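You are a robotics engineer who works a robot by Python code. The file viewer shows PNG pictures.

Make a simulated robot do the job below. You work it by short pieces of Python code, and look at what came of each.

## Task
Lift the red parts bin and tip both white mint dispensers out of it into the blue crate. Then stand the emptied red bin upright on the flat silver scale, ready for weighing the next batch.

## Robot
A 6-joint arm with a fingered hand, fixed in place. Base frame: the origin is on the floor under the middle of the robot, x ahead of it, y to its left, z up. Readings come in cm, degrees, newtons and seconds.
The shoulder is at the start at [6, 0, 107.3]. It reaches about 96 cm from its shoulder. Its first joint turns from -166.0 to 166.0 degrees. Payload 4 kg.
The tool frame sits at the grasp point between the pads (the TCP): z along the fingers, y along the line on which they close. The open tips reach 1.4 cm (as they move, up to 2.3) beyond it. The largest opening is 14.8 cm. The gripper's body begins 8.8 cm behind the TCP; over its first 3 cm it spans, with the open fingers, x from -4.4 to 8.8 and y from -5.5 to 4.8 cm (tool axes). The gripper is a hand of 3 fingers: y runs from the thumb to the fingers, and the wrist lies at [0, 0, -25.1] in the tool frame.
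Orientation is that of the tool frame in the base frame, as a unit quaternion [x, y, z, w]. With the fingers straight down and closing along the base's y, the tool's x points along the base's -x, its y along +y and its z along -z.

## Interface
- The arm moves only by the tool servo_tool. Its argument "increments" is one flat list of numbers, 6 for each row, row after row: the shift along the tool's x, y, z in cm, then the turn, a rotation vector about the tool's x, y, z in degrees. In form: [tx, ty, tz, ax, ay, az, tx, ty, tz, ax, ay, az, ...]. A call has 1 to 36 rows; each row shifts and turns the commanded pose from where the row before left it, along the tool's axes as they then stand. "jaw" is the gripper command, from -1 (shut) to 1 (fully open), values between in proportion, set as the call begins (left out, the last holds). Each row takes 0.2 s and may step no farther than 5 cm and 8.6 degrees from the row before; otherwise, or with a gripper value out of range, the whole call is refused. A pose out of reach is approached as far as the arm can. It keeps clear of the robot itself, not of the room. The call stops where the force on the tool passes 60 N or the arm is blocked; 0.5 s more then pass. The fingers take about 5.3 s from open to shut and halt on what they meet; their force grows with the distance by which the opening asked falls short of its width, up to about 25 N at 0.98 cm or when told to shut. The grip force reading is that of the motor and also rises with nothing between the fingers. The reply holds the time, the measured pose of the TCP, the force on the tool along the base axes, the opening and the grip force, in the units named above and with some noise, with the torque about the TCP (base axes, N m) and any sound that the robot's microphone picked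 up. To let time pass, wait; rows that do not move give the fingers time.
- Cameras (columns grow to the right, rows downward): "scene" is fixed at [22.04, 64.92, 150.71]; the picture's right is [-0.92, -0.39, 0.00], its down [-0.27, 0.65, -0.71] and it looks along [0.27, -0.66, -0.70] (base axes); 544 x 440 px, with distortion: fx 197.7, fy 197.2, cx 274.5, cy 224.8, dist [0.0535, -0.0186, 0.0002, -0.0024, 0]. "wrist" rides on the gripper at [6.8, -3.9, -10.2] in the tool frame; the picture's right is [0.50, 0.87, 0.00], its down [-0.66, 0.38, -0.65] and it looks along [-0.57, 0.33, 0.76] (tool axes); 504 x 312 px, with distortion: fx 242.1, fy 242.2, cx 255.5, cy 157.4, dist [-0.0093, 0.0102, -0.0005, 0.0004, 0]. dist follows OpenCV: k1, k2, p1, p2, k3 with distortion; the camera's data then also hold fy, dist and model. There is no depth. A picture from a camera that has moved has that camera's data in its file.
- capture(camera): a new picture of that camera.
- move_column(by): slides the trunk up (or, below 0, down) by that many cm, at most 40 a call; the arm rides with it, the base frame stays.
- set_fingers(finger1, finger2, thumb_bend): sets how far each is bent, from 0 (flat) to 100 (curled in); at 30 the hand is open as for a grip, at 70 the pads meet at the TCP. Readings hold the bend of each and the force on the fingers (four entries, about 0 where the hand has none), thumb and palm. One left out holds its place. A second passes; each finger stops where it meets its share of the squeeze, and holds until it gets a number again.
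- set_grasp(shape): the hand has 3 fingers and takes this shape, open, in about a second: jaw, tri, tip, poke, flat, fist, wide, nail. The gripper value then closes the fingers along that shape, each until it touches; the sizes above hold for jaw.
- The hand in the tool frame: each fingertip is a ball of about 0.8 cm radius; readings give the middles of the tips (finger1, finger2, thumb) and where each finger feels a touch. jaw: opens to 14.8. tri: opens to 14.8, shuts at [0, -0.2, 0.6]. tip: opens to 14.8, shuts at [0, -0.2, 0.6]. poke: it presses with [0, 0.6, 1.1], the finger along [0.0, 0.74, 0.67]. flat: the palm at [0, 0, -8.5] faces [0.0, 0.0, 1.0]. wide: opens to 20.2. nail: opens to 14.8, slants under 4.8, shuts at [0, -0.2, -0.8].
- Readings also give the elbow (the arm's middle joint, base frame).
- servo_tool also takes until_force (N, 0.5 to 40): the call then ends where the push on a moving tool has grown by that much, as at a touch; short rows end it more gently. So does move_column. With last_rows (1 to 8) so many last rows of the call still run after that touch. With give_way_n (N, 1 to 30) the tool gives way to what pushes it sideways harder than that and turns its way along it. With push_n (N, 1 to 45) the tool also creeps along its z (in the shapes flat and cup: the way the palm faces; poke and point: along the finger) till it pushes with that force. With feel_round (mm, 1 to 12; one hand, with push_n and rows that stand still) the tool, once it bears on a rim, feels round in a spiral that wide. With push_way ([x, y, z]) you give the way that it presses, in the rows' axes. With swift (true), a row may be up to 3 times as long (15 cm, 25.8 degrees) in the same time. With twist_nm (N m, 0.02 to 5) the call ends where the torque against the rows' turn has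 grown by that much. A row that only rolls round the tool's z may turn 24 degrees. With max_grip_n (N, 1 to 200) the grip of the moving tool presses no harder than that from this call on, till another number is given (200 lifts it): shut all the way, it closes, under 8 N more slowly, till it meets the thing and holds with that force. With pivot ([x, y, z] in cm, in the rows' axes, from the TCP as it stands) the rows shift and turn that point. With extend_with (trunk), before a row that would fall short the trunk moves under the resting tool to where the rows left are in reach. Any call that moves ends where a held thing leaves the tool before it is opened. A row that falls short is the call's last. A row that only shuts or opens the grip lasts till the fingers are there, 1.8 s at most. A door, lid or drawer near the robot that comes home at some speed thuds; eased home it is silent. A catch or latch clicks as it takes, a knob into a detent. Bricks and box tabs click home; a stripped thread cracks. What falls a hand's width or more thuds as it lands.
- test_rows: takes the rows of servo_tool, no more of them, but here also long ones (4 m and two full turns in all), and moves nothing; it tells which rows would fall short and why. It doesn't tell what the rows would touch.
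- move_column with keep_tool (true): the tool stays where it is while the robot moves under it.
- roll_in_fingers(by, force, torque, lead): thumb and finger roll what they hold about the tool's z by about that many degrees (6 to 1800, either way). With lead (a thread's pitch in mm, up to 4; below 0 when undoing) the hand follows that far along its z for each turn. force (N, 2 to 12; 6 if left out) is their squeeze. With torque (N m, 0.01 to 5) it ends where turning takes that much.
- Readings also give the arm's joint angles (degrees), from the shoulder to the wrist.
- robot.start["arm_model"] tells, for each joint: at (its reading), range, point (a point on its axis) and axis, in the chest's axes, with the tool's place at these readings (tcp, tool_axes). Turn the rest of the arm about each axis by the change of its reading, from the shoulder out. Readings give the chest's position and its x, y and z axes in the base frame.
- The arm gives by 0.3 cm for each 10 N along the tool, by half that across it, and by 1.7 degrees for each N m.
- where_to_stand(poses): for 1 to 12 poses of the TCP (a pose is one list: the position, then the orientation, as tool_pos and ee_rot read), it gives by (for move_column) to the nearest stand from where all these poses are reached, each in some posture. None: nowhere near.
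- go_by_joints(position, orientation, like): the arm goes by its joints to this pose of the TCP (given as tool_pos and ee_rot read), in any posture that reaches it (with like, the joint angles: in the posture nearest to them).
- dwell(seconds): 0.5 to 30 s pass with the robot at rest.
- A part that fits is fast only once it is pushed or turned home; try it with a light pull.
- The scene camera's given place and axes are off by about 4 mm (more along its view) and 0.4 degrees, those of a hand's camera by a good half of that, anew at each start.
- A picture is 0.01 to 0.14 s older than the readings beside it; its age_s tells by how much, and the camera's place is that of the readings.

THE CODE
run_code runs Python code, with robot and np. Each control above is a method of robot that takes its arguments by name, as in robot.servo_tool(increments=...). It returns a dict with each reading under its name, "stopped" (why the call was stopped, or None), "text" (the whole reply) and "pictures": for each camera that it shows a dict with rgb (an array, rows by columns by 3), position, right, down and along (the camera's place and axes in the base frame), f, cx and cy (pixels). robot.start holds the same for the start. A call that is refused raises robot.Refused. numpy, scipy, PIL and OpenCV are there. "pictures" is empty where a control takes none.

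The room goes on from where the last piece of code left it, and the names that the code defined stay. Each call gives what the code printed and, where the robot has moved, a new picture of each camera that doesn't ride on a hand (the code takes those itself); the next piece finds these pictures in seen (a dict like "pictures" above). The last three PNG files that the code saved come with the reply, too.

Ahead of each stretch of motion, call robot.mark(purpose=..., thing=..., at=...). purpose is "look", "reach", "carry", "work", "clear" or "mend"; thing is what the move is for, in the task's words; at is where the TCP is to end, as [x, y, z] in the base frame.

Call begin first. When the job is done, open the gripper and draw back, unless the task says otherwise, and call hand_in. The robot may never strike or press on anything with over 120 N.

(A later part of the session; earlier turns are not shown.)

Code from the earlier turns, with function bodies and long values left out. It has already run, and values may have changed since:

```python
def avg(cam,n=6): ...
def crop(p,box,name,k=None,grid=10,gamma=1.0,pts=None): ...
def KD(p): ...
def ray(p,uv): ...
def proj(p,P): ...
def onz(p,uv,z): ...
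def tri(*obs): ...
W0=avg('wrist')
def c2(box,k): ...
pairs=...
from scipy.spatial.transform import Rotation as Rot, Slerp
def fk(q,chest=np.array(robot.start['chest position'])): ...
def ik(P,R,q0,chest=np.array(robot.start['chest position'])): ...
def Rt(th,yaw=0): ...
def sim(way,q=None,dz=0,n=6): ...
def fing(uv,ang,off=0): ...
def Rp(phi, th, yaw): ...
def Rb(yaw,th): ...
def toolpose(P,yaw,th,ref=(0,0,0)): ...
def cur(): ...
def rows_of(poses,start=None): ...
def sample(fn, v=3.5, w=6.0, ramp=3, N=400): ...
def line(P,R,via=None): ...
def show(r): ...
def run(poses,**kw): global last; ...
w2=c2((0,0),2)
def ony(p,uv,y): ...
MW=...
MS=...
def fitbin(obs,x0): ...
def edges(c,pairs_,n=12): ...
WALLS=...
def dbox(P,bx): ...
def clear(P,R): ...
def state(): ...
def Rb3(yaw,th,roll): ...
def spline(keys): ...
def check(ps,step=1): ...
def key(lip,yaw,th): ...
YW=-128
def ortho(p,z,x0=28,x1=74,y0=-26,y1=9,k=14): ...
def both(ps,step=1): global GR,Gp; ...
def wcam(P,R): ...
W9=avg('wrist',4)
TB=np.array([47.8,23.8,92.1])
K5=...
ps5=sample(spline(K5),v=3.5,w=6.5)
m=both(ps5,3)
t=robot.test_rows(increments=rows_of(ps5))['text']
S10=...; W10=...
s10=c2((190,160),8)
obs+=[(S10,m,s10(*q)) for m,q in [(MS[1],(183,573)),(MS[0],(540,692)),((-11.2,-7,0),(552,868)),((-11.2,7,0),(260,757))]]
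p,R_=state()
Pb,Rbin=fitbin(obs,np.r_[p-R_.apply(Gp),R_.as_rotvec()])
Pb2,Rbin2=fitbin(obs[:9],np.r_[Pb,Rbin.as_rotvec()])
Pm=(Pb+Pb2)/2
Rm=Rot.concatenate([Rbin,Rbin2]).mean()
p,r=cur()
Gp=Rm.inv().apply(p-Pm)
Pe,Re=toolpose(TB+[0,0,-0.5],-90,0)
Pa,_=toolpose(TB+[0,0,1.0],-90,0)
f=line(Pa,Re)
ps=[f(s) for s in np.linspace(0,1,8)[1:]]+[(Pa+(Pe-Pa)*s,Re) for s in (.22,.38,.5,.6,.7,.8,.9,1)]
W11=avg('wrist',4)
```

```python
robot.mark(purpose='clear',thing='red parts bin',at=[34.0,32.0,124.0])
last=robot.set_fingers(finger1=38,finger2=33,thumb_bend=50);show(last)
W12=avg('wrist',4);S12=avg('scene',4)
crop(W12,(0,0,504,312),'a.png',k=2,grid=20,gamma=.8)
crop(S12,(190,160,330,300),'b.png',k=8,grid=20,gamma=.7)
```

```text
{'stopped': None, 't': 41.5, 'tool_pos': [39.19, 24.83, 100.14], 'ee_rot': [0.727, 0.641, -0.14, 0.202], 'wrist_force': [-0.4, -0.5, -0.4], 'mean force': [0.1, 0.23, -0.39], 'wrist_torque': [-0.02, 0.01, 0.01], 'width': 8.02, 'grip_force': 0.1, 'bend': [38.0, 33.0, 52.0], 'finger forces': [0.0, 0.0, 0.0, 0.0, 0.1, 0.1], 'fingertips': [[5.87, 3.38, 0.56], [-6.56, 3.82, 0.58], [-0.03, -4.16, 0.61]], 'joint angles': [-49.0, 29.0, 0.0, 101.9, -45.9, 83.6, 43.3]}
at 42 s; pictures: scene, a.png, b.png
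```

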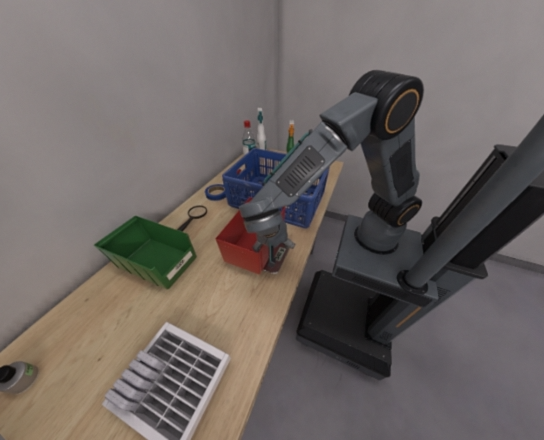

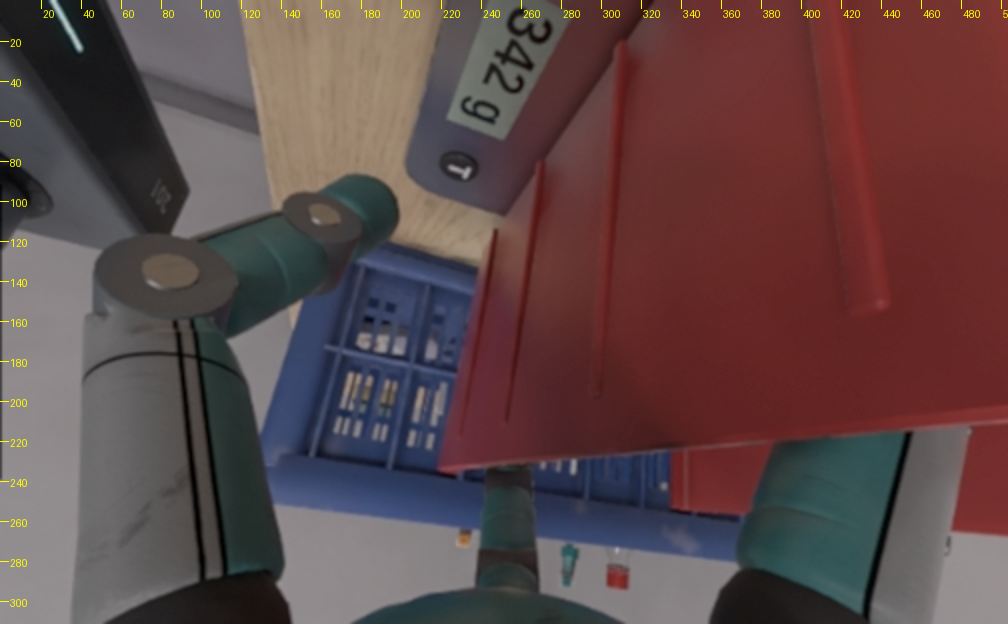

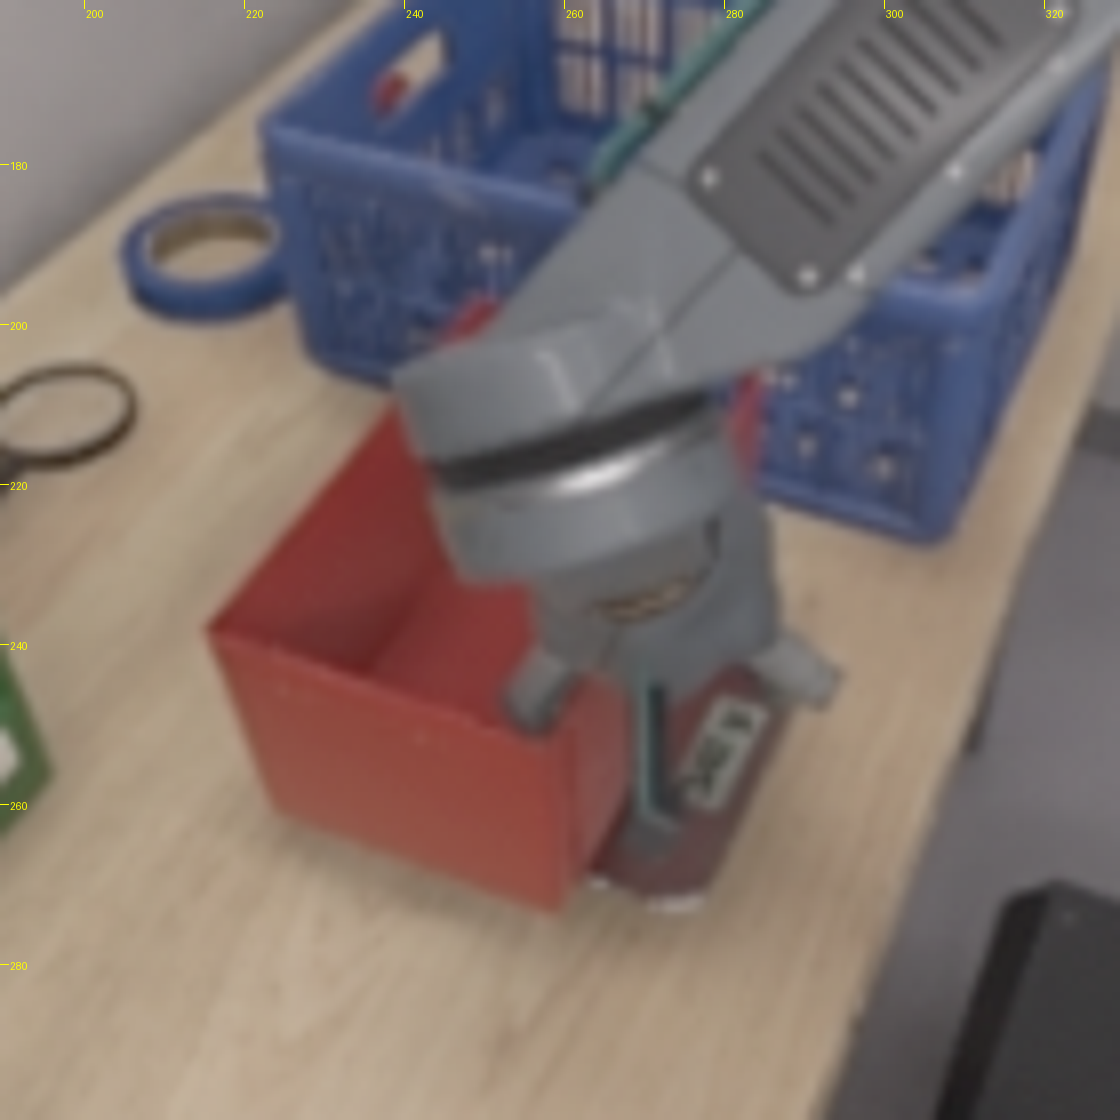

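```python
p,r=cur()
END=[35.0,20.0,125.0]
robot.mark(purpose='clear',thing='red parts bin',at=END)
ps=sample(line(p+[0.6,-1.2,13],r,via=p+[1.2,-0.6,2.5]),v=3)
run(ps)
if last['stopped'] is None and abs(last['wrist_force'][2])<2:
    ps=sample(line(END,Rt(0,-95),via=np.array(last['tool_pos'])+[0,0,6]))
    t=robot.test_rows(increments=rows_of(ps))['text'];print(t)
    if t.startswith('every'): run(ps,jaw=1)
W13=avg('wrist',4);S13=avg('scene',6)
crop(W13,(0,0,504,312),'a.png',k=2,grid=20,gamma=.8)
crop(S13,(190,140,350,300),'b.png',k=7,grid=20,gamma=.7)
```

```text
{'stopped': None, 't': 43.5, 'tool_pos': [39.68, 23.52, 113.0], 'ee_rot': [0.727, 0.642, -0.139, 0.201], 'wrist_force': [0.1, 0.6, 0.3], 'wrist_torque': [0.02, -0.01, 0.04], 'width': 8.28, 'grip_force': 0.1, 'bend': [38.0, 33.0, 49.0], 'finger forces': [0.1, 0.1, 0.0, 0.0, 0.0, 0.1], 'fingertips': [[5.87, 3.38, 0.56], [-6.56, 3.82, 0.58], [-0.01, -4.48, 0.67]], 'joint angles': [-47.4, 20.4, 0.0, 90.4, -55.3, 107.6, 24.3], "joints allow a turn about the tool's z of": [140.0, -190.0]}
every row is in reach
fingertips at the last pose, as now bent (base frame): [[38.9, 25.4, 124.4], [38.3, 13.0, 124.4], [30.6, 20.3, 124.4]]
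{'stopped': None, 't': 45.7, 'tool_pos': [34.86, 19.94, 125.14], 'ee_rot': [0.738, 0.675, 0.0, -0.001], 'wrist_force': [-0.1, 0.3, -0.1], 'wrist_torque': [0.03, -0.02, -0.02], 'width': 14.65, 'grip_force': 0.0, 'bend': [30.0, 30.0, 31.0], 'finger forces': [0.0, 0.0, 0.0, 0.1, 0.0, 0.0], 'fingertips': [[7.12, 4.05, 0.59], [-7.1, 4.06, 0.63], [0.03, -8.14, 0.6]], 'joint angles': [-34.3, 0.1, 0.0, 90.1, -35.1, 109.2, 4.3], "joints allow a turn about the tool's z of": [160.0, -170.0]}
at 46 s; pictures: scene, a.png, b.png
```

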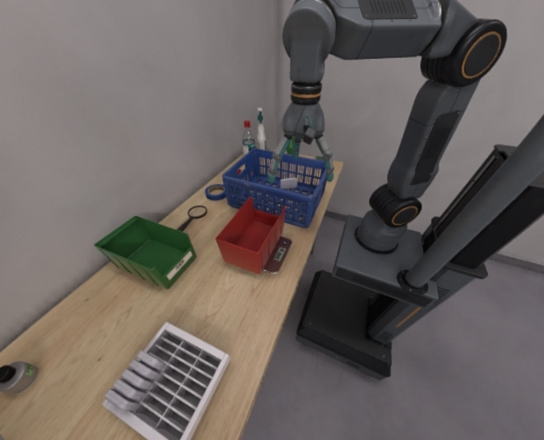

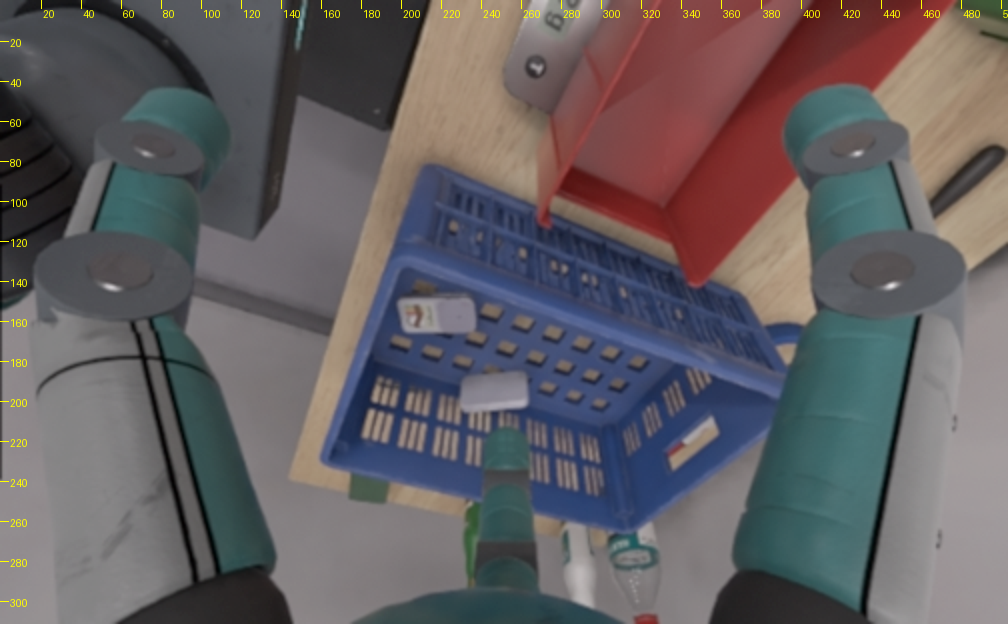

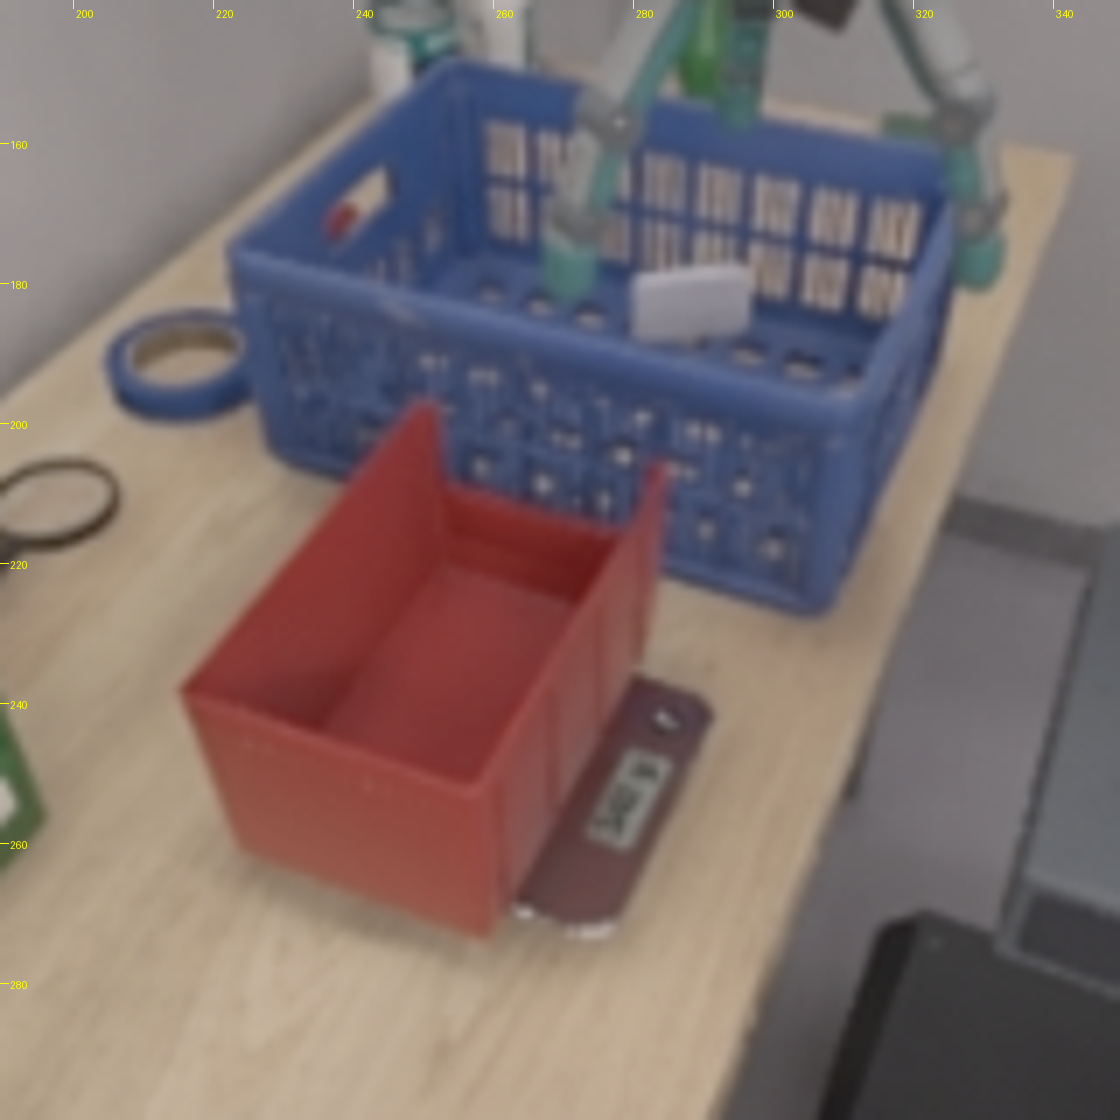

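Request:
hand_in()

```text
Handed in.
```

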